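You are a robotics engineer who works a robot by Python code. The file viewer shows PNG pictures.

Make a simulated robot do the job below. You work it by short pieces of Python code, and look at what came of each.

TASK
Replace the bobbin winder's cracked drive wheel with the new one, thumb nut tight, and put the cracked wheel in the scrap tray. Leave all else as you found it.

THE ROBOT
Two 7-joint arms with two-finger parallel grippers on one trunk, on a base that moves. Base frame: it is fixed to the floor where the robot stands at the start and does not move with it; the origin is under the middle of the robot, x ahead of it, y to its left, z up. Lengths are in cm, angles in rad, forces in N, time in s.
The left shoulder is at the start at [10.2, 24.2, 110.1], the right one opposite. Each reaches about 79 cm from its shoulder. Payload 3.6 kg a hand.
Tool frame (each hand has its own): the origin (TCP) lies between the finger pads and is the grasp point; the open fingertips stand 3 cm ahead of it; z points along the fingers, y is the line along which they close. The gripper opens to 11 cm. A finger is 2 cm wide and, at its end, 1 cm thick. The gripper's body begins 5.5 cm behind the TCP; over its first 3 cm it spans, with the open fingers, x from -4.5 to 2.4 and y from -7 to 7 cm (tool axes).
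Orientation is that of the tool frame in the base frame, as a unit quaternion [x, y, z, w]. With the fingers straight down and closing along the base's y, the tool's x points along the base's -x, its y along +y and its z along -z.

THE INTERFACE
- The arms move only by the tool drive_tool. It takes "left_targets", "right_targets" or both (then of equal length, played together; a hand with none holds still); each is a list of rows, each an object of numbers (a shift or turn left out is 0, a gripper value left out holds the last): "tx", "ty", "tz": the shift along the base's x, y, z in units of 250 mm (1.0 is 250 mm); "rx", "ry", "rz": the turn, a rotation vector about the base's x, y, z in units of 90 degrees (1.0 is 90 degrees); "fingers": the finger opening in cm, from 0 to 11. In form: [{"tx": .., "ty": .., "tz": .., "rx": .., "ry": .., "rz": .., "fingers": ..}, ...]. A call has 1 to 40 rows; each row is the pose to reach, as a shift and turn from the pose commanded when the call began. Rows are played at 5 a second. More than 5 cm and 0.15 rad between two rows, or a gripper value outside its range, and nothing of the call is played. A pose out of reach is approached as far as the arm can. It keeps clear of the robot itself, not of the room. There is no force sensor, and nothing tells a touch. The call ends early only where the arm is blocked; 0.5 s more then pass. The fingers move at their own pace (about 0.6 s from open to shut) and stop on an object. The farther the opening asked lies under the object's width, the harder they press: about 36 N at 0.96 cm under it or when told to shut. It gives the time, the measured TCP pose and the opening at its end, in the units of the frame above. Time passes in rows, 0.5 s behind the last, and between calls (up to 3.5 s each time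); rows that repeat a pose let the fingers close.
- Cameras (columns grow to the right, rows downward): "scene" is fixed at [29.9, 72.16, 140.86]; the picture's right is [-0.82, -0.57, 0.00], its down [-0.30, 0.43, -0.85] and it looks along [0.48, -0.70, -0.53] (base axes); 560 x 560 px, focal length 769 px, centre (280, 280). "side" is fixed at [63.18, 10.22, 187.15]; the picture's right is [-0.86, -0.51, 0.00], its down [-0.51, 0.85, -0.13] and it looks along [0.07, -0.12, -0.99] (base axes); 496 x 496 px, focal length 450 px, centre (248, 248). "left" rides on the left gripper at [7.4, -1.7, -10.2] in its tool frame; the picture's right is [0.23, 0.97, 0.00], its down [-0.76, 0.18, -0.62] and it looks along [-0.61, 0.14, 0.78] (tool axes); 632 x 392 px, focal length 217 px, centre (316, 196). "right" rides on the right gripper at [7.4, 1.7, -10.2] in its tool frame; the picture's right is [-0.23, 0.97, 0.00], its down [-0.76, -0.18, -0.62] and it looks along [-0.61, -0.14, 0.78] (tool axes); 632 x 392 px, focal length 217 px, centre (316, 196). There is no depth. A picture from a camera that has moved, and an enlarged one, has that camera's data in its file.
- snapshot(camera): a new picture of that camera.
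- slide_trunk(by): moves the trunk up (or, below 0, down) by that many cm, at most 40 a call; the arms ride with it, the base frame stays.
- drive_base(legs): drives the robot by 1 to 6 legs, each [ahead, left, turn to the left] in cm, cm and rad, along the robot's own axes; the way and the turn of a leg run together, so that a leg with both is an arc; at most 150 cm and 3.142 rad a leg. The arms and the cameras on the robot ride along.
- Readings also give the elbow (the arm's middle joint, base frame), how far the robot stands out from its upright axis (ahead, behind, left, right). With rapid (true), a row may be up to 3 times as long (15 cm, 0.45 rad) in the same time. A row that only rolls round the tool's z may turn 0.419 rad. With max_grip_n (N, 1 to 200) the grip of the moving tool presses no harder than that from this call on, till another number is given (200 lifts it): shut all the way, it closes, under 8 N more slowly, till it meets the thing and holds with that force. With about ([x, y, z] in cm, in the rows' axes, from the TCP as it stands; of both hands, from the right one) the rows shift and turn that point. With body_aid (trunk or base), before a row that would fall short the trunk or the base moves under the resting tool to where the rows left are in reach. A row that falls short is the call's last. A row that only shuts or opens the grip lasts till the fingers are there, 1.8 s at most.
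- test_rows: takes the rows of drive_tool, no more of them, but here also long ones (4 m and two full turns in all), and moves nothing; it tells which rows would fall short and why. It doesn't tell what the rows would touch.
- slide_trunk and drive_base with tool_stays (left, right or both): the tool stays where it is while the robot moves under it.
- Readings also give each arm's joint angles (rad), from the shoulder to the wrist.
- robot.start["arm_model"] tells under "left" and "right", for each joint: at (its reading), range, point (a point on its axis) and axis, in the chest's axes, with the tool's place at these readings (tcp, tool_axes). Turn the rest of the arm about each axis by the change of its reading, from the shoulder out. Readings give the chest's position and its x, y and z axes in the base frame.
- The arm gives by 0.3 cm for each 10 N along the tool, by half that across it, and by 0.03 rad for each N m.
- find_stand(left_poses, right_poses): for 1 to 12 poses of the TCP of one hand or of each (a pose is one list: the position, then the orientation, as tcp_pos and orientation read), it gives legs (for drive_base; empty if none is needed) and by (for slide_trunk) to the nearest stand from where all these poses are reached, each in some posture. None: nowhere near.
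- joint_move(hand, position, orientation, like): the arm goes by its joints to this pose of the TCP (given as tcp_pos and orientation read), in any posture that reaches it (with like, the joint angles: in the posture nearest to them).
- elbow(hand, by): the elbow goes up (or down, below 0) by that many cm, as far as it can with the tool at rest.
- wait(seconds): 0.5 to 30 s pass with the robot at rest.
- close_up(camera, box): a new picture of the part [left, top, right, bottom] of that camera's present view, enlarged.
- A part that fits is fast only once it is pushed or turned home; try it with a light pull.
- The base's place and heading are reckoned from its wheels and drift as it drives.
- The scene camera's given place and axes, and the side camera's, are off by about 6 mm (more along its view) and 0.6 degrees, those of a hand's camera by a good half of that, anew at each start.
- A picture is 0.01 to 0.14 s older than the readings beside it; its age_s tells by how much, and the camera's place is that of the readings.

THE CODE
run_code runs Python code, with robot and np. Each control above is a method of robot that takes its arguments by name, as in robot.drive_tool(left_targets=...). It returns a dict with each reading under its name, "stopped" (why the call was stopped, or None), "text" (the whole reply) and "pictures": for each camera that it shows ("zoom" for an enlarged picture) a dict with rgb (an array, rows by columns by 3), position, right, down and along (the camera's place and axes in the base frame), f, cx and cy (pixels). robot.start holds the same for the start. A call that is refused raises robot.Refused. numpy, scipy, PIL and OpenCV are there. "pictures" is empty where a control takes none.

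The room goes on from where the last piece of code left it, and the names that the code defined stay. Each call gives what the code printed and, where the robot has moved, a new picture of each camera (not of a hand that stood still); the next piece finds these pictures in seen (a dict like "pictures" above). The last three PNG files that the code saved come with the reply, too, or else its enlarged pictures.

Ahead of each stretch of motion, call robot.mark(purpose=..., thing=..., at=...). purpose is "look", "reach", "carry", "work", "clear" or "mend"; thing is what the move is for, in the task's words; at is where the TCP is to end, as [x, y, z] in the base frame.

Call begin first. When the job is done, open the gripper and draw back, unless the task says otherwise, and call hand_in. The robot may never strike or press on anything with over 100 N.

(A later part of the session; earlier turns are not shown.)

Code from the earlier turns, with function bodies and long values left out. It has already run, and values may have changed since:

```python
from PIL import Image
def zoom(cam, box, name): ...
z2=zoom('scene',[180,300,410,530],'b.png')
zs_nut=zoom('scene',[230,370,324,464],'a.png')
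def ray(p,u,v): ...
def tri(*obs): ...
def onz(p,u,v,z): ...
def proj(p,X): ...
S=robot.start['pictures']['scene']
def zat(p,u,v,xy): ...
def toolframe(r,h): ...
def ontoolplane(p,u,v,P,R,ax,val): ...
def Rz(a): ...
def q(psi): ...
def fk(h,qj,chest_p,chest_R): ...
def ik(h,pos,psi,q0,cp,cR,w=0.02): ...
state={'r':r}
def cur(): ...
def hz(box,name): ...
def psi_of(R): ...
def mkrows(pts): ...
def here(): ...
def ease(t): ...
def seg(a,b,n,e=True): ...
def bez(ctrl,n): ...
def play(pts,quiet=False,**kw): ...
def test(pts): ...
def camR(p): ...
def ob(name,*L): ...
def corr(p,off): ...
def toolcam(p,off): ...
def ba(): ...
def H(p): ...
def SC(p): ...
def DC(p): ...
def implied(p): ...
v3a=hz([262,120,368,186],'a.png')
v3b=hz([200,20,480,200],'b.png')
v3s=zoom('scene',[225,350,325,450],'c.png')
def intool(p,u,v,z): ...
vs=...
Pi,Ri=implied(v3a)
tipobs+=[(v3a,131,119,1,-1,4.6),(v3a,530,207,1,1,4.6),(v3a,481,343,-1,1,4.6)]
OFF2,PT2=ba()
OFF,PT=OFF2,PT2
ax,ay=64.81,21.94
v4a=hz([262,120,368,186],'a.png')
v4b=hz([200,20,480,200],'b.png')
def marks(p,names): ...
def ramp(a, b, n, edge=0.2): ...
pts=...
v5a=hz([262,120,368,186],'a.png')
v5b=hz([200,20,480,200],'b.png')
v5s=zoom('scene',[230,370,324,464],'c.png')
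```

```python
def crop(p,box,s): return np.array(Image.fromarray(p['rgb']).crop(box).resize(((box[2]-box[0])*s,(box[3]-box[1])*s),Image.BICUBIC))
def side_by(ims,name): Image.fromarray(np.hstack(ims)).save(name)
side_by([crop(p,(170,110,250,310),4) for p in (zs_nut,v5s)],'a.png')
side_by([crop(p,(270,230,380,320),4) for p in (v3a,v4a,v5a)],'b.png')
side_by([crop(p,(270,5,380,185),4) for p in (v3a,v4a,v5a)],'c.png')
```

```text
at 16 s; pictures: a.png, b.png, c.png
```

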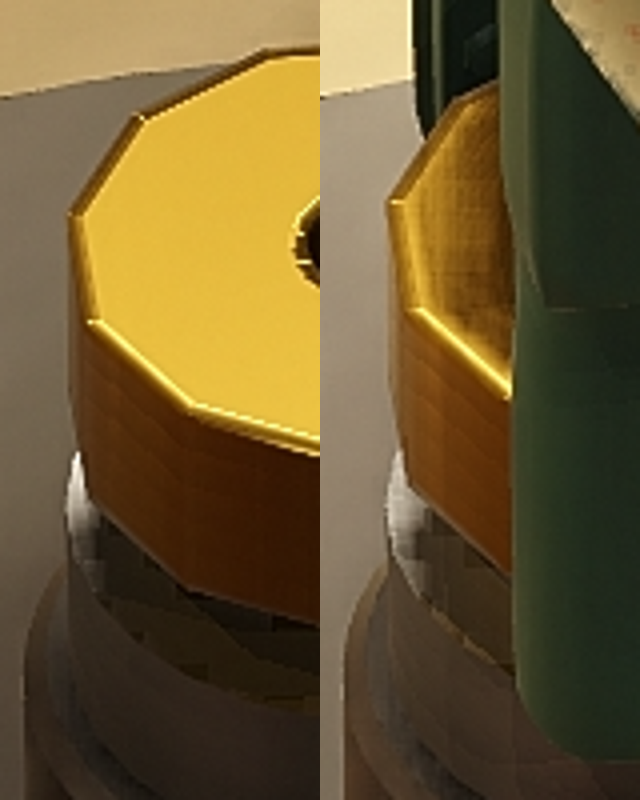

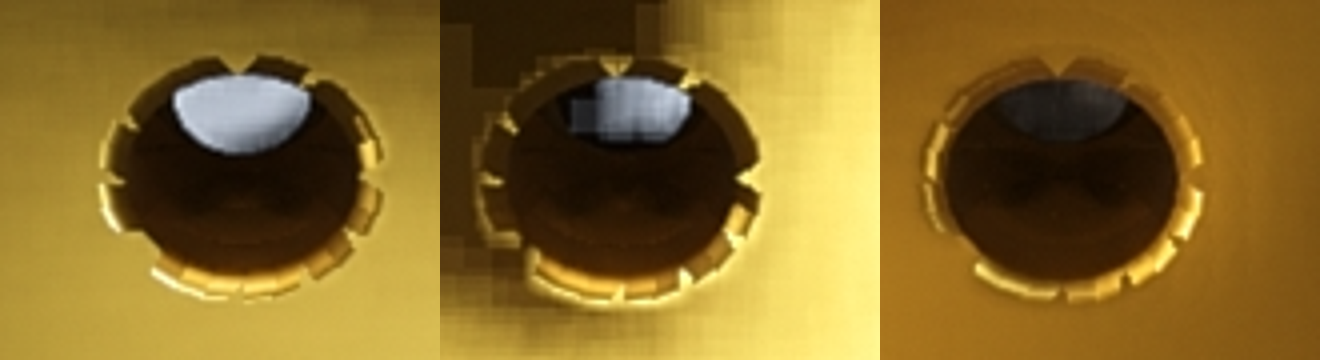

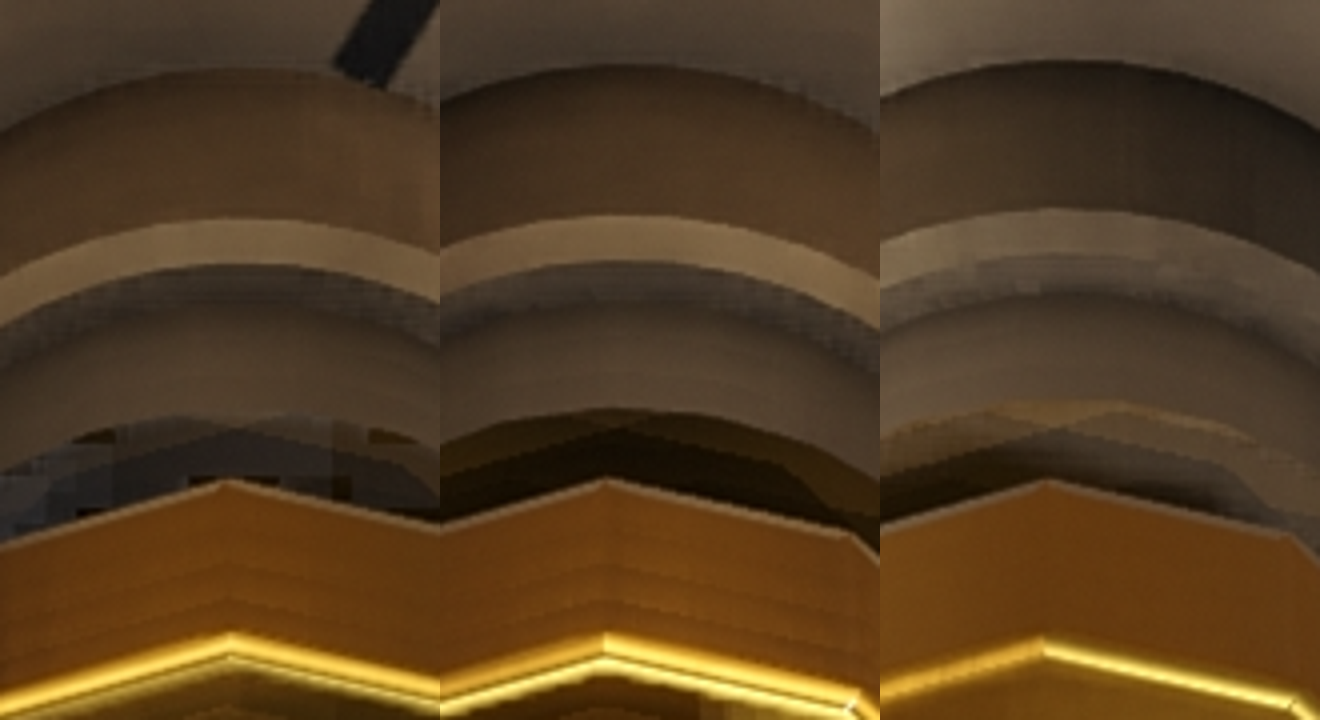

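```python
import cv2
PS0,PS1=-228.4,41.6
nturn=0.75
def unscrew_stroke(pull=0.16):
    global nturn
    z0=89.95+0.1*nturn
    h=here()
    pts=[np.r_[h[:4],3.8]]
    pts+=ramp(pts[-1],[ax,ay,z0,PS0,3.8],14)
    pts+=[pts[-1].copy(),np.r_[pts[-1][:4],1.6],np.r_[pts[-1][:4],1.6]]
    up=ramp(pts[-1],[ax,ay,z0+0.075,PS1,1.6],15)
    for k in range(5): up[-1-k][2]+=pull*(5-k)/5
    pts+=up
    assert np.abs(np.diff(np.array(pts)[:,3])).max()<23.9
    r=play(pts);nturn+=0.75
    return r
def rise(p):
    g=lambda q:cv2.cvtColor(q['rgb'],cv2.COLOR_RGB2GRAY).astype(np.float32)
    T=g(v5s)[150:215,184:214];I=g(p)[40:260,176:222]
    m=cv2.matchTemplate(I,T,cv2.TM_CCOEFF_NORMED);_,mx,_,loc=cv2.minMaxLoc(m)
    return round(0.075+(150-40-loc[1])*0.0232,3),loc[0]-8,round(mx,2)
robot.mark(purpose='work',thing='thumb nut',at=[ax,ay,90.2])
r=unscrew_stroke()
va=hz([262,120,368,186],'a.png')
vs_=zoom('scene',[230,370,324,464],'c.png')
print(nturn,rise(vs_),implied(va)[0])
```

```text
t 23.6 stop None cmd [64.81 21.94 90.26 41.6   1.6 ] P [64.85 21.93 89.99] err [ 0.04 -0.01 -0.27] rot err [-0.321 -0.122  0.236] w 2.61 j [ 0.84  1.59 -0.65  1.98  2.15 -1.84  2.17] elb [43.82, 41.9, 110.59]
a.png (392, 632, 3) {'position': array([ 60.5 ,  15.78, 100.38]), 'right': array([-0.82 ,  0.573, -0.004]), 'down': array([0.447, 0.644, 0.621]), 'along': array([ 0.358,  0.507, -0.784]), 'f': np.float64(1286.2), 'cx': np.float64(321.9), 'cy': np.float64(451.4), 'age_s': np.float64(0.046)}
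c.png (560, 560, 3) {'position': array([ 29.9 ,  72.16, 140.86]), 'right': array([-0.824, -0.567,  0.   ]), 'down': array([-0.298,  0.433, -0.851]), 'along': array([ 0.482, -0.701, -0.526]), 'f': np.float64(4583.0), 'cx': np.float64(297.9), 'cy': np.float64(-536.2), 'age_s': np.float64(0.033)}
1.5 (0.145, 1, 0.97) [64.884 21.957 90.166]
at 24 s; pictures: scene, side, a.png, c.png
```

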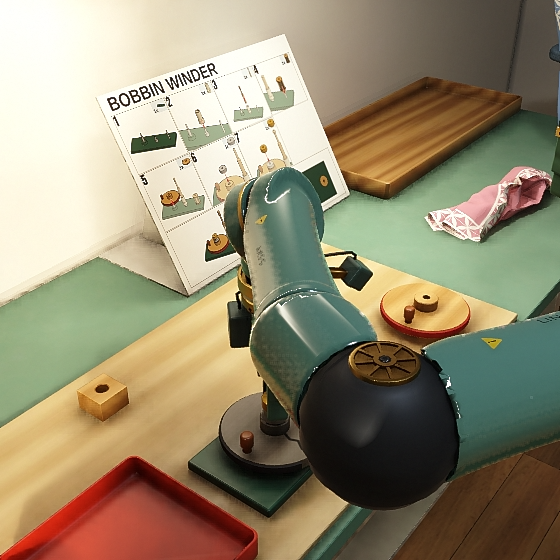

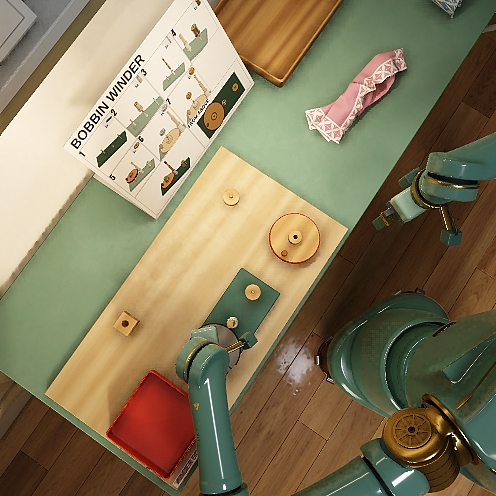

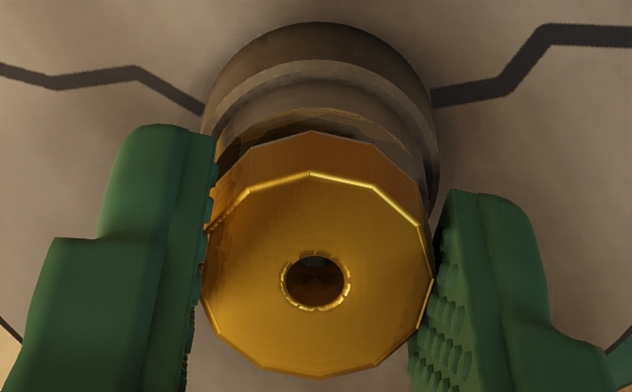

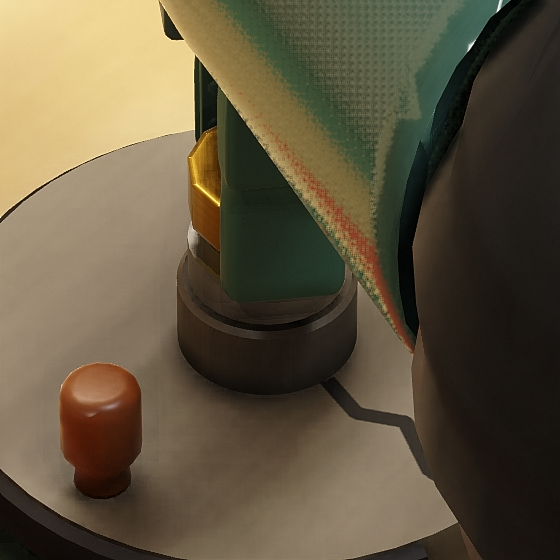

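```python
gray=lambda q:cv2.cvtColor(q['rgb'],cv2.COLOR_RGB2GRAY).astype(np.float32)
def shift(p0,p1,box,m=25):
    l,t,r_,b_=box;T=gray(p0)[t:b_,l:r_];L=max(0,l-m);Tt=max(0,t-m);I=gray(p1)[Tt:b_+m,L:r_+m]
    c=cv2.matchTemplate(I,T,cv2.TM_CCOEFF_NORMED);_,mx,_,loc=cv2.minMaxLoc(c)
    return loc[0]+L-l,loc[1]+Tt-t,round(mx,2)
def quiet_zoom(cam,box): return robot.close_up(camera=cam,box=box)['pictures']['zoom']
def base_shift():
    p=quiet_zoom('scene',[180,300,410,530])
    return shift(z2,p,(10,370,70,430),9),shift(z2,p,(185,485,250,535))
print(base_shift())
for i in range(2):
    r=unscrew_stroke()
    bs=base_shift()
    vs_=zoom('scene',[230,370,324,464],'c.png')
    rs=rise(vs_);print(nturn,rs,bs)
    if rs[0]>0.1*nturn+0.06 or rs[2]<0.8 or max(abs(x) for b_ in bs for x in b_[:2])>5: break
va=hz([262,120,368,186],'a.png')
```

```text
((0, 0, 0.98), (1, 0, 0.91))
t 31.6 stop None cmd [64.81  21.94  90.335 41.6    1.6  ] P [64.86 21.91 90.06] err [ 0.05  -0.03  -0.275] rot err [0.026 0.255 0.343] w 2.61 j [ 0.67  1.59 -0.48  1.98  2.16 -1.86  2.18] elb [44.03, 41.88, 110.46]
c.png (560, 560, 3) {'position': array([ 29.9 ,  72.16, 140.86]), 'right': array([-0.824, -0.567,  0.   ]), 'down': array([-0.298,  0.433, -0.851]), 'along': array([ 0.482, -0.701, -0.526]), 'f': np.float64(4583.0), 'cx': np.float64(297.9), 'cy': np.float64(-536.2), 'age_s': np.float64(0.044)}
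2.25 (0.237, 1, 0.96) ((1, 0, 0.98), (1, 0, 0.92))
t 39.2 stop None cmd [64.81 21.94 90.41 41.6   1.6 ] P [64.79 21.95 90.2 ] err [-0.02  0.01 -0.21] rot err [0.174 0.189 0.129] w 2.61 j [ 0.52  1.6  -0.33  1.98  2.16 -1.85  2.18] elb [43.88, 41.88, 110.65]
c.png (560, 560, 3) {'position': array([ 29.9 ,  72.16, 140.86]), 'right': array([-0.824, -0.567,  0.   ]), 'down': array([-0.298,  0.433, -0.851]), 'along': array([ 0.482, -0.701, -0.526]), 'f': np.float64(4583.0), 'cx': np.float64(297.9), 'cy': np.float64(-536.2), 'age_s': np.float64(0.02)}
3.0 (0.307, 1, 0.96) ((1, 0, 0.98), (1, 0, 0.92))
a.png (392, 632, 3) {'position': array([ 60.59,  15.76, 100.41]), 'right': array([-0.818,  0.575,  0.002]), 'down': array([0.45 , 0.638, 0.625]), 'along': array([ 0.358,  0.512, -0.781]), 'f': np.float64(1286.2), 'cx': np.float64(321.9), 'cy': np.float64(451.4), 'age_s': np.float64(0.034)}
at 39 s; pictures: scene, side, c.png, a.png
```

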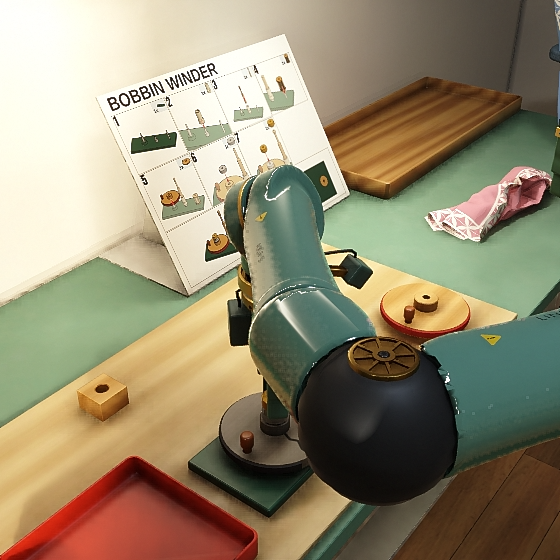

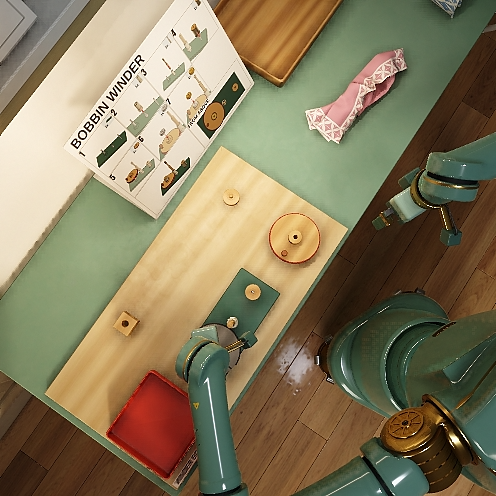

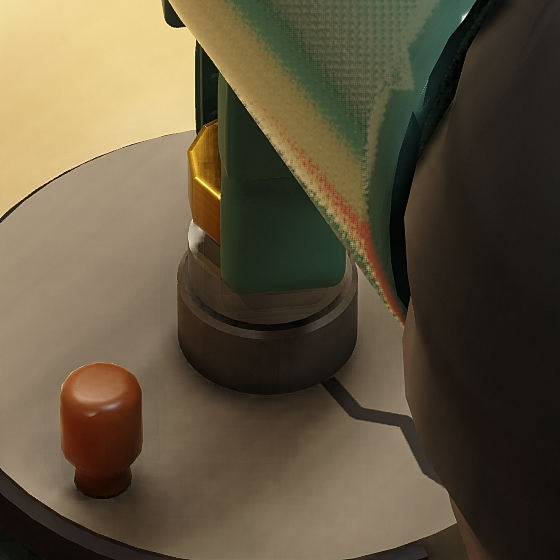

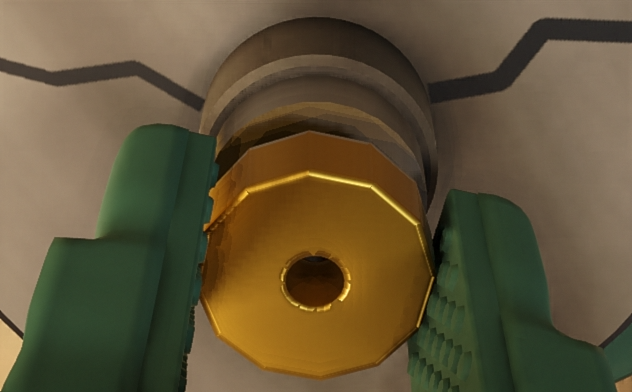

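```python
for i in range(3):
    r=unscrew_stroke(pull=0.22)
    bs=base_shift()
    vs_=zoom('scene',[230,370,324,464],'c.png')
    rs=rise(vs_);print(nturn,rs,bs)
    if abs(rs[0]-0.1*nturn)>0.05 or rs[2]<0.8 or max(abs(x) for b_ in bs for x in b_[:2])>5: break
va=hz([262,120,368,186],'a.png')
```

```text
t 46.8 stop None cmd [64.81  21.94  90.545 41.6    1.6  ] P [64.82 21.98 90.24] err [ 0.01   0.04  -0.305] rot err [-0.081  0.214  0.129] w 2.61 j [ 0.42  1.58 -0.23  1.97  2.15 -1.85  2.17] elb [44.11, 41.61, 110.96]
c.png (560, 560, 3) {'position': array([ 29.9 ,  72.16, 140.86]), 'right': array([-0.824, -0.567,  0.   ]), 'down': array([-0.298,  0.433, -0.851]), 'along': array([ 0.482, -0.701, -0.526]), 'f': np.float64(4583.0), 'cx': np.float64(297.9), 'cy': np.float64(-536.2), 'age_s': np.float64(0.047)}
3.75 (0.377, 2, 0.94) ((1, 0, 0.99), (1, 0, 0.92))
t 54.5 stop None cmd [64.81 21.94 90.62 41.6   1.6 ] P [64.78 21.76 90.78] err [-0.03 -0.18  0.16] rot err [-0.174 -0.188  0.343] w 2.63 j [ 0.28  1.63 -0.12  1.97  2.15 -1.79  2.15] elb [43.65, 41.72, 111.99]
c.png (560, 560, 3) {'position': array([ 29.9 ,  72.16, 140.86]), 'right': array([-0.824, -0.567,  0.   ]), 'down': array([-0.298,  0.433, -0.851]), 'along': array([ 0.482, -0.701, -0.526]), 'f': np.float64(4583.0), 'cx': np.float64(297.9), 'cy': np.float64(-536.2), 'age_s': np.float64(0.024)}
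4.5 (0.771, 4, 0.91) ((1, 0, 0.99), (1, 0, 0.93))
a.png (392, 632, 3) {'position': array([ 60.49,  15.68, 101.01]), 'right': array([-0.818,  0.575, -0.001]), 'down': array([0.45 , 0.641, 0.622]), 'along': array([ 0.358,  0.508, -0.783]), 'f': np.float64(1286.2), 'cx': np.float64(321.9), 'cy': np.float64(451.4), 'age_s': np.float64(0.037)}
at 55 s; pictures: scene, left, side, c.png, a.png
```

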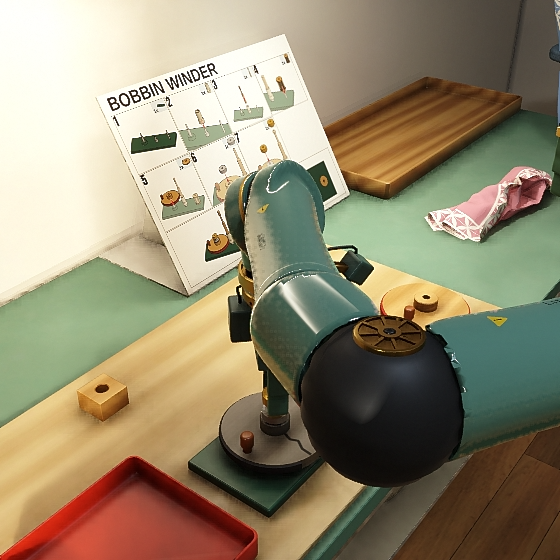

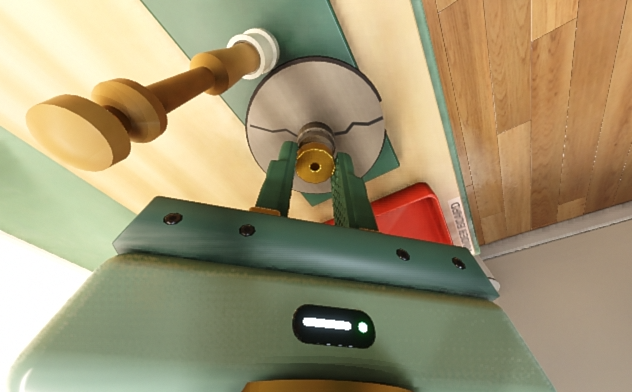

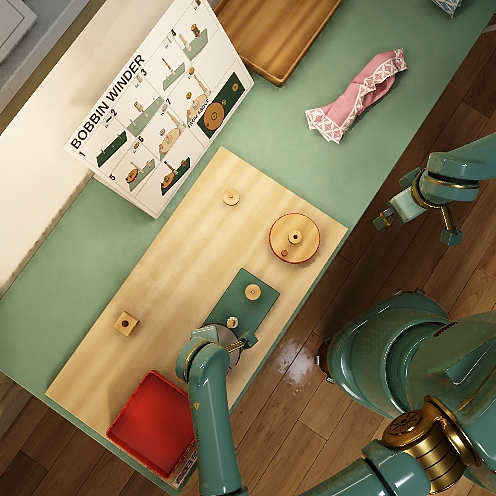

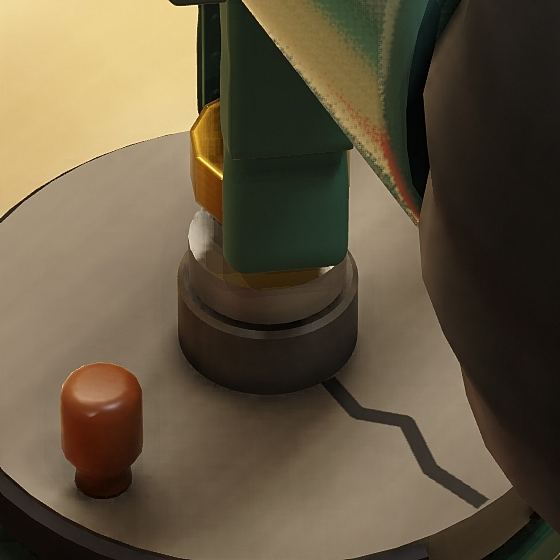

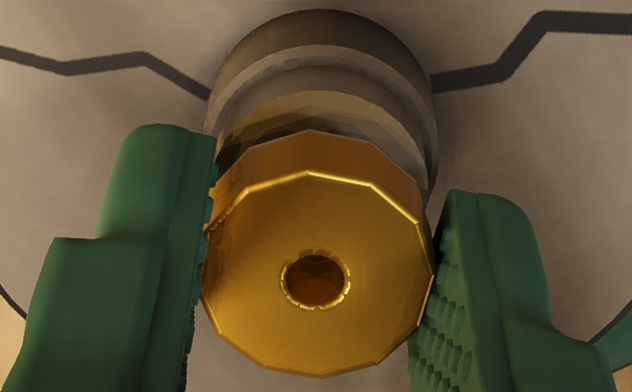

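```python
NP=np.array([76.5,20.5]);PSN=-18.4
robot.mark(purpose='carry',thing='thumb nut',at=[76.5,20.5,84.1])
h=here()
pts=[[ax,ay,91.2,41.6,1.6],[ax,ay,92.2,41.0,1.6]]
pts+=bez([pts[-1],[ax+0.5,ay,95.5,35,1.6],[76.5,20.5,95.5,-18.4,1.6],[76.5,20.5,90,-18.4,1.6],[76.5,20.5,85.3,-18.4,1.6]],15)
print(np.array(pts));print(np.abs(np.diff(np.array(pts)[:,3])).max())
r=play(pts)
v6a=hz([262,120,368,186],'a.png')
v6b=hz([130,0,500,230],'b.png')
u,v=proj(SC(S),[76.5,20.5,82]);print(u,v)
v6s=zoom('scene',[int(u)-47,int(v)-47,int(u)+47,int(v)+47],'c.png')
```

```text
[[ 64.81   21.94   91.2    41.6     1.6  ]
 [ 64.81   21.94   92.2    41.      1.6  ]
 [ 64.985  21.927  92.692  39.624   1.6  ]
 [ 65.459  21.877  93.231  36.757   1.6  ]
 [ 66.306  21.779  93.723  32.115   1.6  ]
 [ 67.52   21.632  94.076  25.786   1.6  ]
 [ 69.012  21.448  94.209  18.221   1.6  ]
 [ 70.638  21.245  94.066  10.12    1.6  ]
 [ 72.234  21.043  93.618   2.269   1.6  ]
 [ 73.649  20.864  92.874  -4.636   1.6  ]
 [ 74.782  20.72   91.878 -10.128   1.6  ]
 [ 75.591  20.617  90.702 -14.032   1.6  ]
 [ 76.096  20.552  89.438 -16.461   1.6  ]
 [ 76.36   20.518  88.185 -17.732   1.6  ]
 [ 76.469  20.504  87.031 -18.25    1.6  ]
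 [ 76.497  20.5    86.052 -18.387   1.6  ]
 [ 76.5    20.5    85.3   -18.4     1.6  ]]
8.100974628564032
t 58.3 stop None cmd [ 76.5  20.5  85.3 -18.4   1.6] P [76.69 20.47 85.3 ] err [ 0.19 -0.03  0.  ] rot err [0.018 0.113 0.342] w 1.62 j [-0.82  2.06  0.57  1.39  2.31 -1.32  0.62] elb [53.06, 32.48, 115.89]
a.png (392, 632, 3) {'position': array([69.06, 21.22, 95.43]), 'right': array([ 0.088,  0.996, -0.   ]), 'down': array([ 0.781, -0.068,  0.621]), 'along': array([ 0.618, -0.055, -0.784]), 'f': np.float64(1286.2), 'cx': np.float64(321.9), 'cy': np.float64(451.4), 'age_s': np.float64(0.042)}
b.png (392, 632, 3) {'position': array([69.06, 21.22, 95.43]), 'right': array([ 0.088,  0.996, -0.   ]), 'down': array([ 0.781, -0.068,  0.621]), 'along': array([ 0.618, -0.055, -0.784]), 'f': np.float64(369.1), 'cx': np.float64(317.7), 'cy': np.float64(334.1), 'age_s': np.float64(0.042)}
199.3130510100989 391.8718402660442
c.png (560, 560, 3) {'position': array([ 29.9 ,  72.16, 140.86]), 'right': array([-0.824, -0.567,  0.   ]), 'down': array([-0.298,  0.433, -0.851]), 'along': array([ 0.482, -0.701, -0.526]), 'f': np.float64(4583.0), 'cx': np.float64(762.6), 'cy': np.float64(-381.3), 'age_s': np.float64(0.029)}
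at 58 s; pictures: scene, left, side, a.png, b.png, c.png
```

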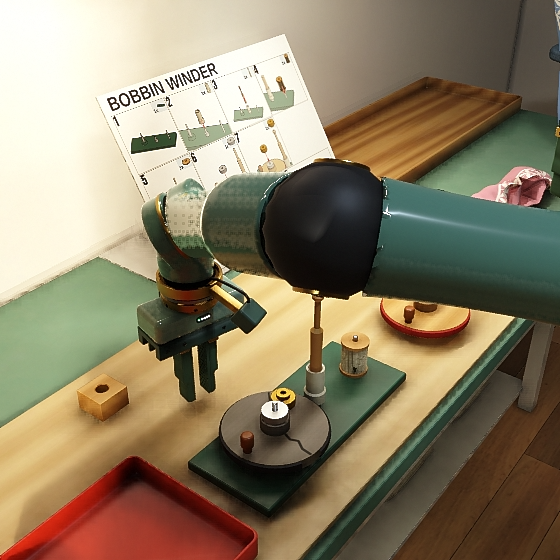

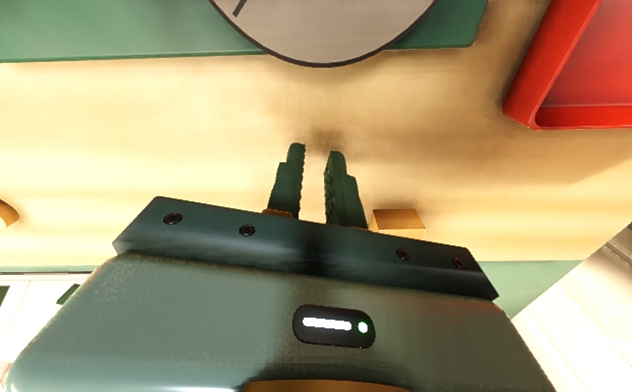

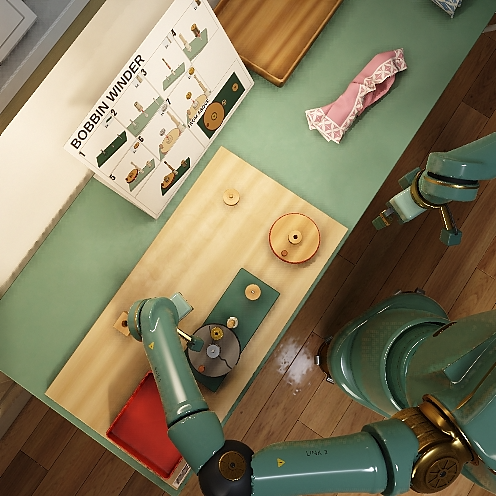

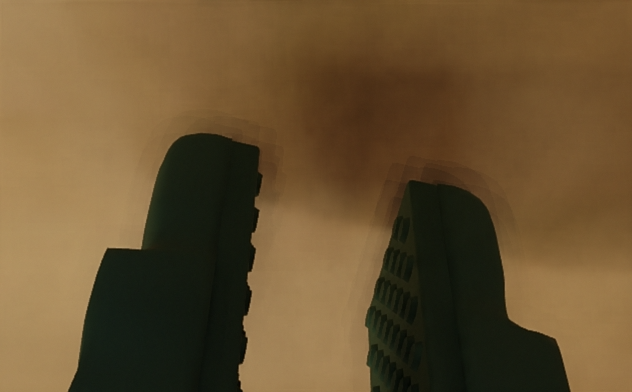

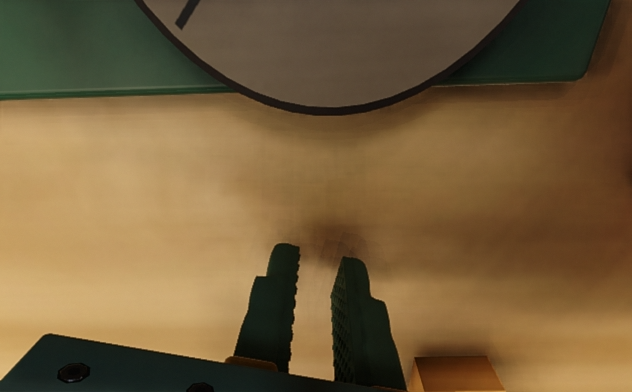

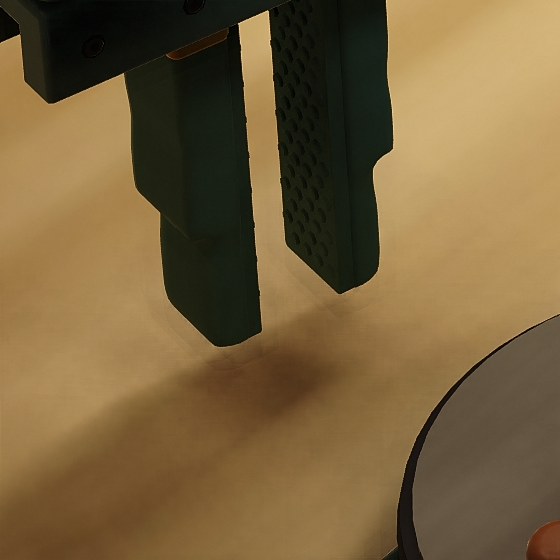

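```python
n1=zoom('scene',[235,362,329,456],'a.png')
n2=zoom('side',[173,305,256,388],'b.png')
n3=zoom('scene',[170,250,460,540],'c.png')
print(base_shift())
```

```text
a.png (560, 560, 3) {'position': array([ 29.9 ,  72.16, 140.86]), 'right': array([-0.824, -0.567,  0.   ]), 'down': array([-0.298,  0.433, -0.851]), 'along': array([ 0.482, -0.701, -0.526]), 'f': np.float64(4583.0), 'cx': np.float64(268.1), 'cy': np.float64(-488.5), 'age_s': np.float64(0.029)}
b.png (496, 496, 3) {'position': array([ 63.18,  10.22, 187.15]), 'right': array([-0.859, -0.511,  0.   ]), 'down': array([-0.507,  0.852, -0.134]), 'along': array([ 0.068, -0.115, -0.991]), 'f': np.float64(2688.8), 'cx': np.float64(448.2), 'cy': np.float64(-340.6), 'age_s': np.float64(0.047)}
c.png (560, 560, 3) {'position': array([ 29.9 ,  72.16, 140.86]), 'right': array([-0.824, -0.567,  0.   ]), 'down': array([-0.298,  0.433, -0.851]), 'along': array([ 0.482, -0.701, -0.526]), 'f': np.float64(1485.5), 'cx': np.float64(212.4), 'cy': np.float64(57.9), 'age_s': np.float64(0.029)}
((1, 0, 0.97), (2, 1, 0.92))
at 58 s; pictures: a.png, b.png, c.png
```

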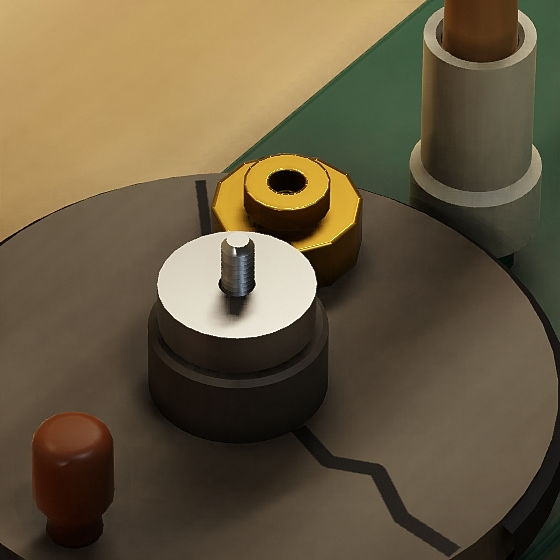

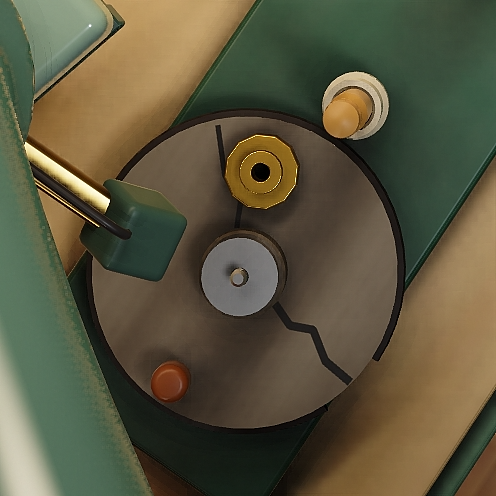

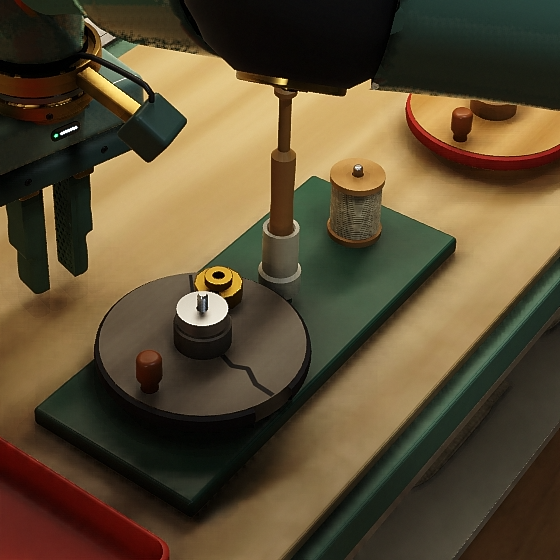

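```python
sN,dN=SC(n1),DC(n2)
print('boss top',tri((sN,287,181),(dN,260,172)))
print('post top',tri((sN,238,240),(dN,237,277.5)))
print('washer top',tri((sN,237,286),(dN,239.5,277)))
print('knob',tri((sN,73,435),(dN,169,382)))
vs=[(252,136),(275,135),(291,147),(298,167),(295,188),(282,203),(262,210),(242,204),(229,189),(225,169),(233,149)]
W=np.array([onz(dN,u,v,85.0) for u,v in vs]);c=onz(dN,261.5,172,85.0);print(c,np.degrees(np.arctan2(*(W-c)[:,1::-1].T))%30)
g=1.6
def T(pts):
    t=robot.test_rows(left_targets=mkrows([np.array(p,float) for p in pts]))['text'];print(t)
T([[74,24,92,-50,g],[65.2,26.5,92,-94,g],[65.2,26.5,87.6,-94,g],[60.5,23.5,87.6,-19,g],[60.5,23.5,93,-19,g],[68.8,22.3,93,5,g],[68.8,22.3,87.2,5,g],[68.8,22.3,102,0,g],[66,-2,102,-60,g],[64,-8,100,-60,g]])
T([[74,24,95,-50,g],[65,22,95,-90,g],[55,20,93,-90,g],[55,5,93,-90,g],[62,-9.5,92,-90,g],[62,-9.5,86,-90,g],[62,-9.5,93,-90,g],[55,5,93,-90,g],[55,20,93,-90,g],[65,22,93,-90,g],[65,22,87.5,-90,g],[65,22,93,-90,g],[67,42,92,-90,g],[67,42,85,-90,g]])
print(state['r']['text'])
```

```text
boss top (array([66.16 , 18.45 , 85.468]), [0.01, 0.01])
post top (array([64.87 , 21.944, 87.21 ]), [0.02, 0.02])
washer top (array([64.829, 22.007, 86.211]), [0.005, 0.005])
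knob (array([65.095, 26.535, 86.075]), [0.005, 0.005])
[66.134 18.464 85.   ] [16.199 10.817 10.734  8.373  5.61   4.957  1.991 29.309 28.036 26.066
 22.439]
every row is in reach
every row is in reach
t: 58.3
left_tcp_pos: [76.69, 20.47, 85.3]
left_orientation: [0.157, 0.988, 0.0, -0.001]
left_width: 1.62
left_joint angles: [-0.817, 2.058, 0.571, 1.389, 2.306, -1.316, 0.618]
left_elbow: [53.06, 32.48, 115.89]
right_tcp_pos: [46.95, -22.04, 103.02]
right_orientation: [0.232, 0.973, 0.001, -0.001]
right_width: 11.03
right_joint angles: [2.222, 0.237, -1.669, 1.731, -1.742, 1.829, -2.255]
right_elbow: [28.71, -44.85, 122.58]
left joints allow a turn about the tool's z of: [3.665, -2.793]
trunk travel left (down, up): [-22.2, 54.1]
robot x, y, heading: [7.2, -1.72, -0.47]
stands out: [57.3, 32.6, 58.7, 34.0]
chest position: [14.82, -5.49, 110.72]
chest axes: [[0.8688, -0.439, -0.2293], [0.4509, 0.8926, -0.0003], [0.2048, -0.1031, 0.9734]]
at 58 s; pictures: scene, side
```

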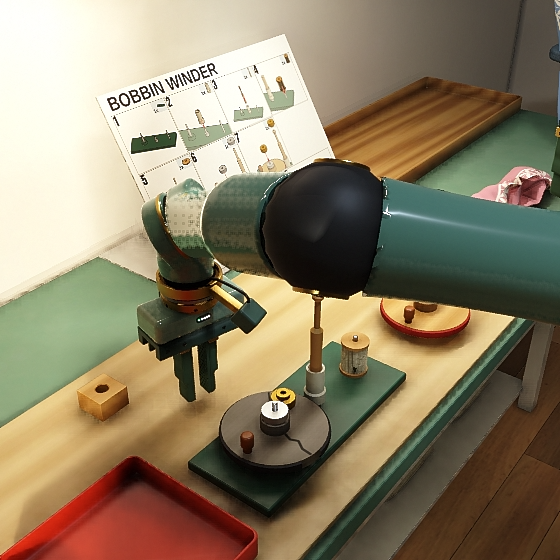

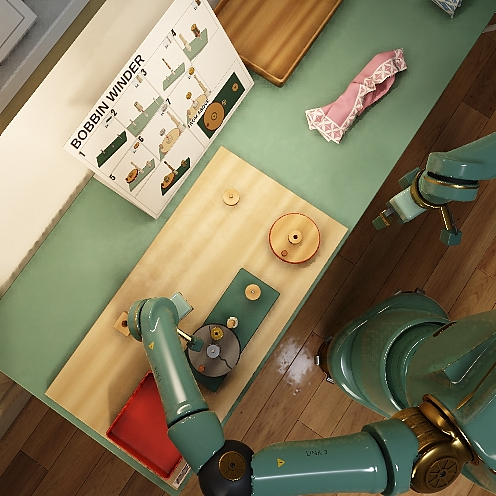

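```python
A=np.array([64.85,21.97]);KR=4.57
robot.mark(purpose='mend',thing='crank knob of the cracked wheel, to bring the fallen thumb nut clear of the bobbin',at=[65.1,26.5,87.6])
h=here()
pts=bez([h,[76.5,20.5,93,-22,2.0],[74,24,95,-50,2.6],[65.06,26.5,95.5,-94,2.6],[65.06,26.5,92.5,-93,2.6],[65.06,26.5,87.7,-93,2.6]],18)
print(np.array(pts));print(np.abs(np.diff(np.array(pts)[:,3])).max())
r=play(pts)
k1=hz([240,100,400,200],'a.png')
k1s=zoom('scene',[210,355,330,475],'b.png')
```

```text
[[ 76.473  20.535  86.483 -19.231   1.666]
 [ 76.355  20.668  87.813 -20.959   1.753]
 [ 76.088  20.932  89.175 -23.904   1.857]
 [ 75.615  21.338  90.472 -28.28    1.973]
 [ 74.896  21.878  91.626 -34.133   2.093]
 [ 73.925  22.52   92.579 -41.307   2.209]
 [ 72.733  23.221  93.293 -49.442   2.315]
 [ 71.391  23.929  93.744 -58.023   2.405]
 [ 69.999  24.594  93.922 -66.45    2.475]
 [ 68.666  25.176  93.829 -74.145   2.526]
 [ 67.492  25.648  93.482 -80.643   2.561]
 [ 66.548  26.002  92.909 -85.671   2.581]
 [ 65.864  26.241  92.15  -89.182   2.593]
 [ 65.428  26.386  91.26  -91.339   2.598]
 [ 65.191  26.461  90.302 -92.451   2.599]
 [ 65.091  26.491  89.344 -92.891   2.6  ]
 [ 65.063  26.499  88.454 -92.996   2.6  ]
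 [ 65.06   26.5    87.7   -93.      2.6  ]]
8.580308261717121
t 62.3 stop None cmd [ 65.06  26.5   87.7  -93.     2.6 ] P [64.94 26.43 87.74] err [-0.12 -0.07  0.04] rot err [ 0.079 -0.083  0.162] w 2.53 j [-0.4   1.4   0.63  1.92  2.08 -1.96 -0.27] elb [41.17, 42.89, 106.52]
a.png (392, 632, 3) {'position': array([63.64, 34.05, 97.85]), 'right': array([0.984, 0.179, 0.002]), 'down': array([ 0.139, -0.771,  0.622]), 'along': array([ 0.113, -0.612, -0.783]), 'f': np.float64(848.9), 'cx': np.float64(300.3), 'cy': np.float64(376.3), 'age_s': np.float64(0.047)}
b.png (560, 560, 3) {'position': array([ 29.9 ,  72.16, 140.86]), 'right': array([-0.824, -0.567,  0.   ]), 'down': array([-0.298,  0.433, -0.851]), 'along': array([ 0.482, -0.701, -0.526]), 'f': np.float64(3590.0), 'cx': np.float64(326.7), 'cy': np.float64(-350.0), 'age_s': np.float64(0.034)}
at 62 s; pictures: scene, left, side, a.png, b.png
```

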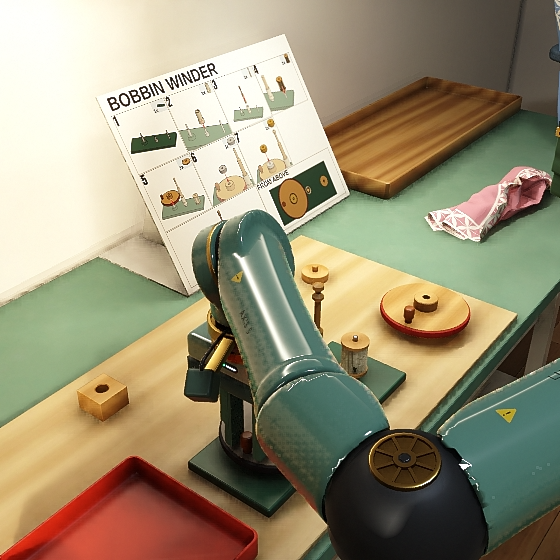

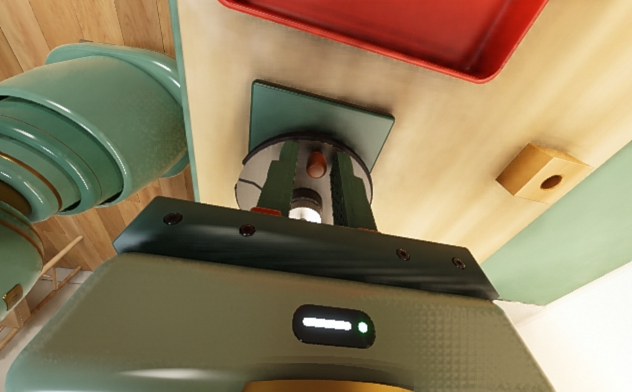

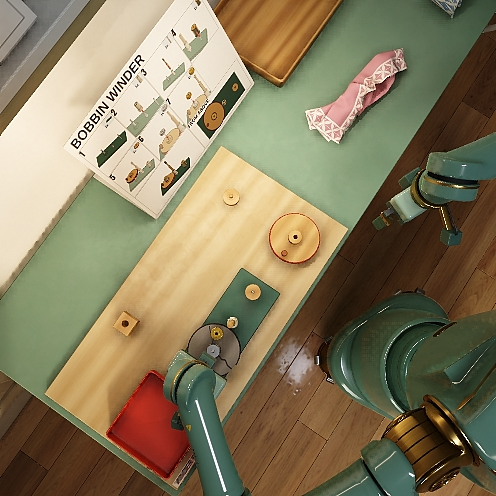

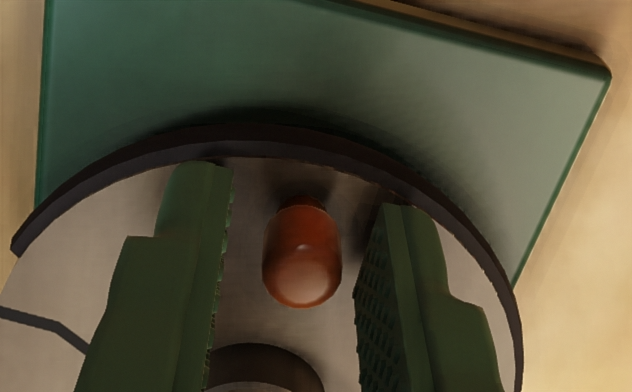

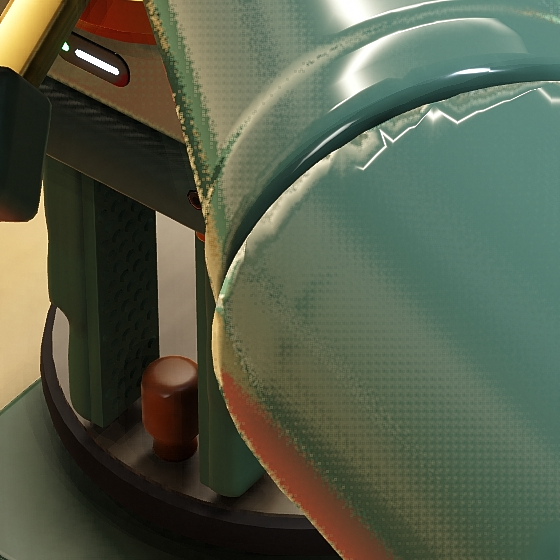

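```python
def knobpose(az,f=1.75,z=87.7): return np.array([A[0]+0.05+KR*np.cos(np.radians(az)),A[1]+KR*np.sin(np.radians(az)),z,az-180,f])
robot.mark(purpose='mend',thing='crank knob of the cracked wheel, to bring the fallen thumb nut clear of the bobbin',at=[60.6,23.5,87.7])
pts=[knobpose(87),knobpose(89),knobpose(93),knobpose(97),knobpose(100)]
r=play(pts)
k2=hz([200,60,440,220],'a.png')
k2d=zoom('side',[173,305,256,388],'b.png')
print(base_shift())
```

```text
t 64.0 stop None cmd [ 64.106  26.471  87.7   -80.      1.75 ] P [64.12 26.45 87.61] err [ 0.014 -0.021 -0.09 ] rot err [ 0.176 -0.147  0.301] w 1.75 j [-0.44  1.38  0.67  1.95  2.08 -1.99 -0.01] elb [40.68, 43.06, 105.54]
a.png (392, 632, 3) {'position': array([61.23, 33.53, 98.01]), 'right': array([ 0.918,  0.398, -0.001]), 'down': array([ 0.312, -0.718,  0.622]), 'along': array([ 0.247, -0.571, -0.783]), 'f': np.float64(530.6), 'cx': np.float64(306.2), 'cy': np.float64(333.2), 'age_s': np.float64(0.05)}
b.png (496, 496, 3) {'position': array([ 63.18,  10.22, 187.15]), 'right': array([-0.859, -0.511,  0.   ]), 'down': array([-0.507,  0.852, -0.134]), 'along': array([ 0.068, -0.115, -0.991]), 'f': np.float64(2688.8), 'cx': np.float64(448.2), 'cy': np.float64(-340.6), 'age_s': np.float64(0.021)}
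((1, 0, 0.99), (1, 0, 0.86))
at 64 s; pictures: scene, left, side, a.png, b.png
```

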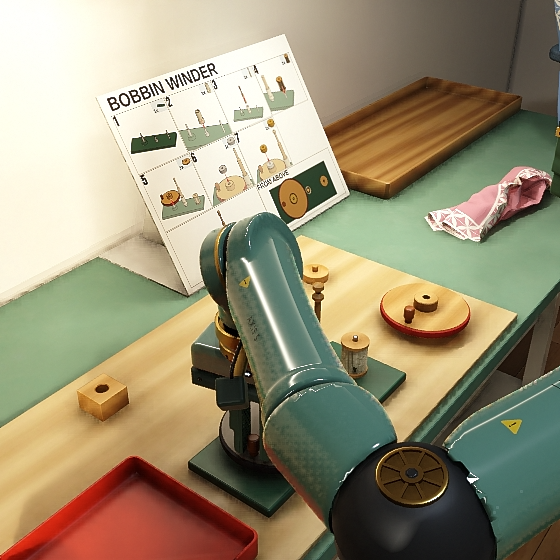

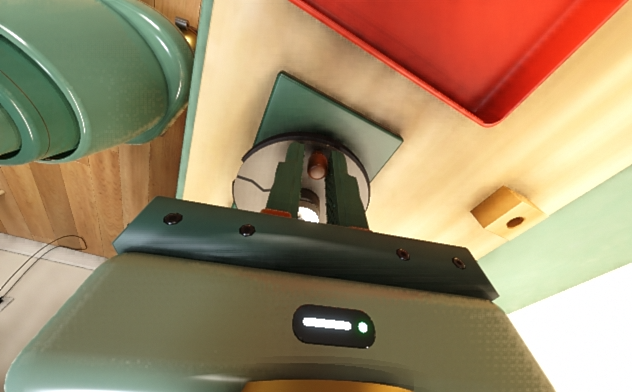

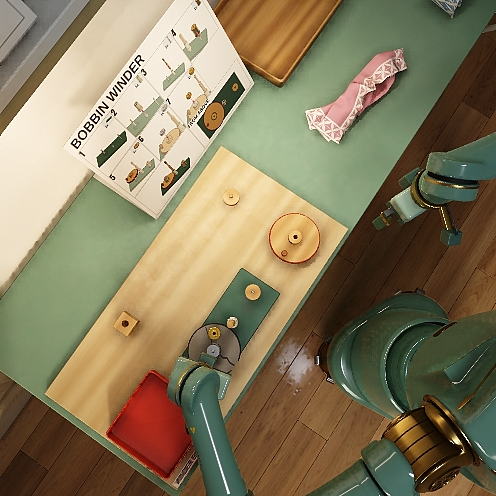

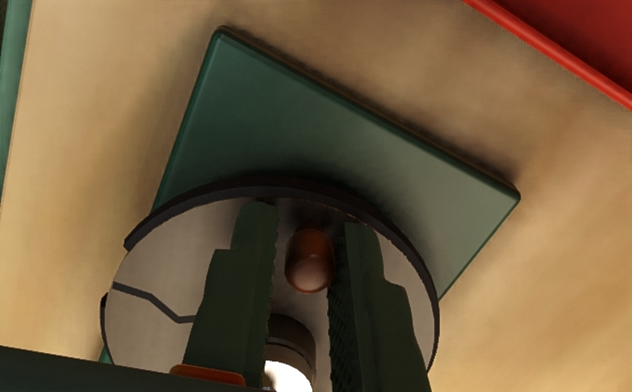

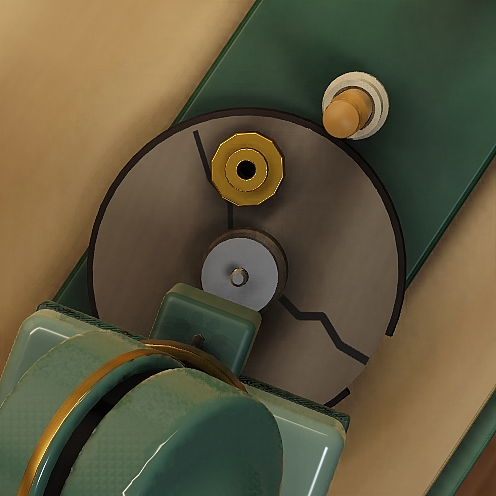

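```python
azs=[100+65*ease(k/11) for k in range(1,12)]
pts=[knobpose(a) for a in azs]
kp=pts[-1]
nx,ny=A+3.72*np.array([np.cos(np.radians(4)),np.sin(np.radians(4))])
pts+=[np.r_[kp[:2],88.0,kp[3],2.4],np.r_[kp[:2],89.4,kp[3],2.6]]
pts+=bez([pts[-1],np.r_[kp[:2],93.5,kp[3],3],[nx,ny,94,2,4.2],[nx+0.05,ny,91.0,4,4.2]],9)
print(np.array(pts))
robot.mark(purpose='mend',thing='fallen thumb nut',at=[float(nx),float(ny),87.2])
r=play(pts)
m1=hz([262,105,368,171],'a.png')
m1s=zoom('scene',[205,355,299,449],'b.png')
print(base_shift())
```

```text
[[ 63.817  26.41   87.7   -76.289   1.75 ]
 [ 63.432  26.298  87.7   -71.258   1.75 ]
 [ 62.983  26.119  87.7   -65.203   1.75 ]
 [ 62.506  25.863  87.7   -58.415   1.75 ]
 [ 62.036  25.531  87.7   -51.187   1.75 ]
 [ 61.602  25.134  87.7   -43.813   1.75 ]
 [ 61.23   24.694  87.7   -36.585   1.75 ]
 [ 60.934  24.241  87.7   -29.797   1.75 ]
 [ 60.717  23.81   87.7   -23.742   1.75 ]
 [ 60.572  23.436  87.7   -18.711   1.75 ]
 [ 60.486  23.153  87.7   -15.      1.75 ]
 [ 60.486  23.153  88.    -15.      2.4  ]
 [ 60.486  23.153  89.4   -15.      2.6  ]
 [ 60.608  23.139  90.237 -14.743   2.699]
 [ 61.136  23.079  91.216 -13.621   2.871]
 [ 62.194  22.958  92.099 -11.355   3.114]
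 [ 63.694  22.786  92.702  -8.095   3.402]
 [ 65.366  22.596  92.921  -4.376   3.692]
 [ 66.872  22.425  92.742  -0.896   3.936]
 [ 67.939  22.304  92.249   1.758   4.101]
 [ 68.479  22.243  91.599   3.338   4.182]
 [ 68.611  22.229  91.      4.      4.2  ]]
t 68.9 stop None cmd [68.611 22.229 91.     4.     4.2  ] P [68.75 22.16 90.94] err [ 0.139 -0.069 -0.06 ] rot err [ 0.115  0.004 -0.101] w 4.15 j [-0.64  1.68  0.8   1.8   2.18 -1.8   1.41] elb [45.93, 40.23, 112.15]
a.png (392, 632, 3) {'position': array([ 61.48,  19.98, 101.14]), 'right': array([-0.294,  0.956,  0.003]), 'down': array([0.748, 0.228, 0.623]), 'along': array([ 0.594,  0.185, -0.782]), 'f': np.float64(1286.2), 'cx': np.float64(321.9), 'cy': np.float64(540.5), 'age_s': np.float64(0.023)}
b.png (560, 560, 3) {'position': array([ 29.9 ,  72.16, 140.86]), 'right': array([-0.824, -0.567,  0.   ]), 'down': array([-0.298,  0.433, -0.851]), 'along': array([ 0.482, -0.701, -0.526]), 'f': np.float64(4583.0), 'cx': np.float64(446.8), 'cy': np.float64(-446.8), 'age_s': np.float64(0.043)}
((1, 0, 0.99), (1, 0, 0.9))
at 69 s; pictures: scene, left, side, a.png, b.png
```

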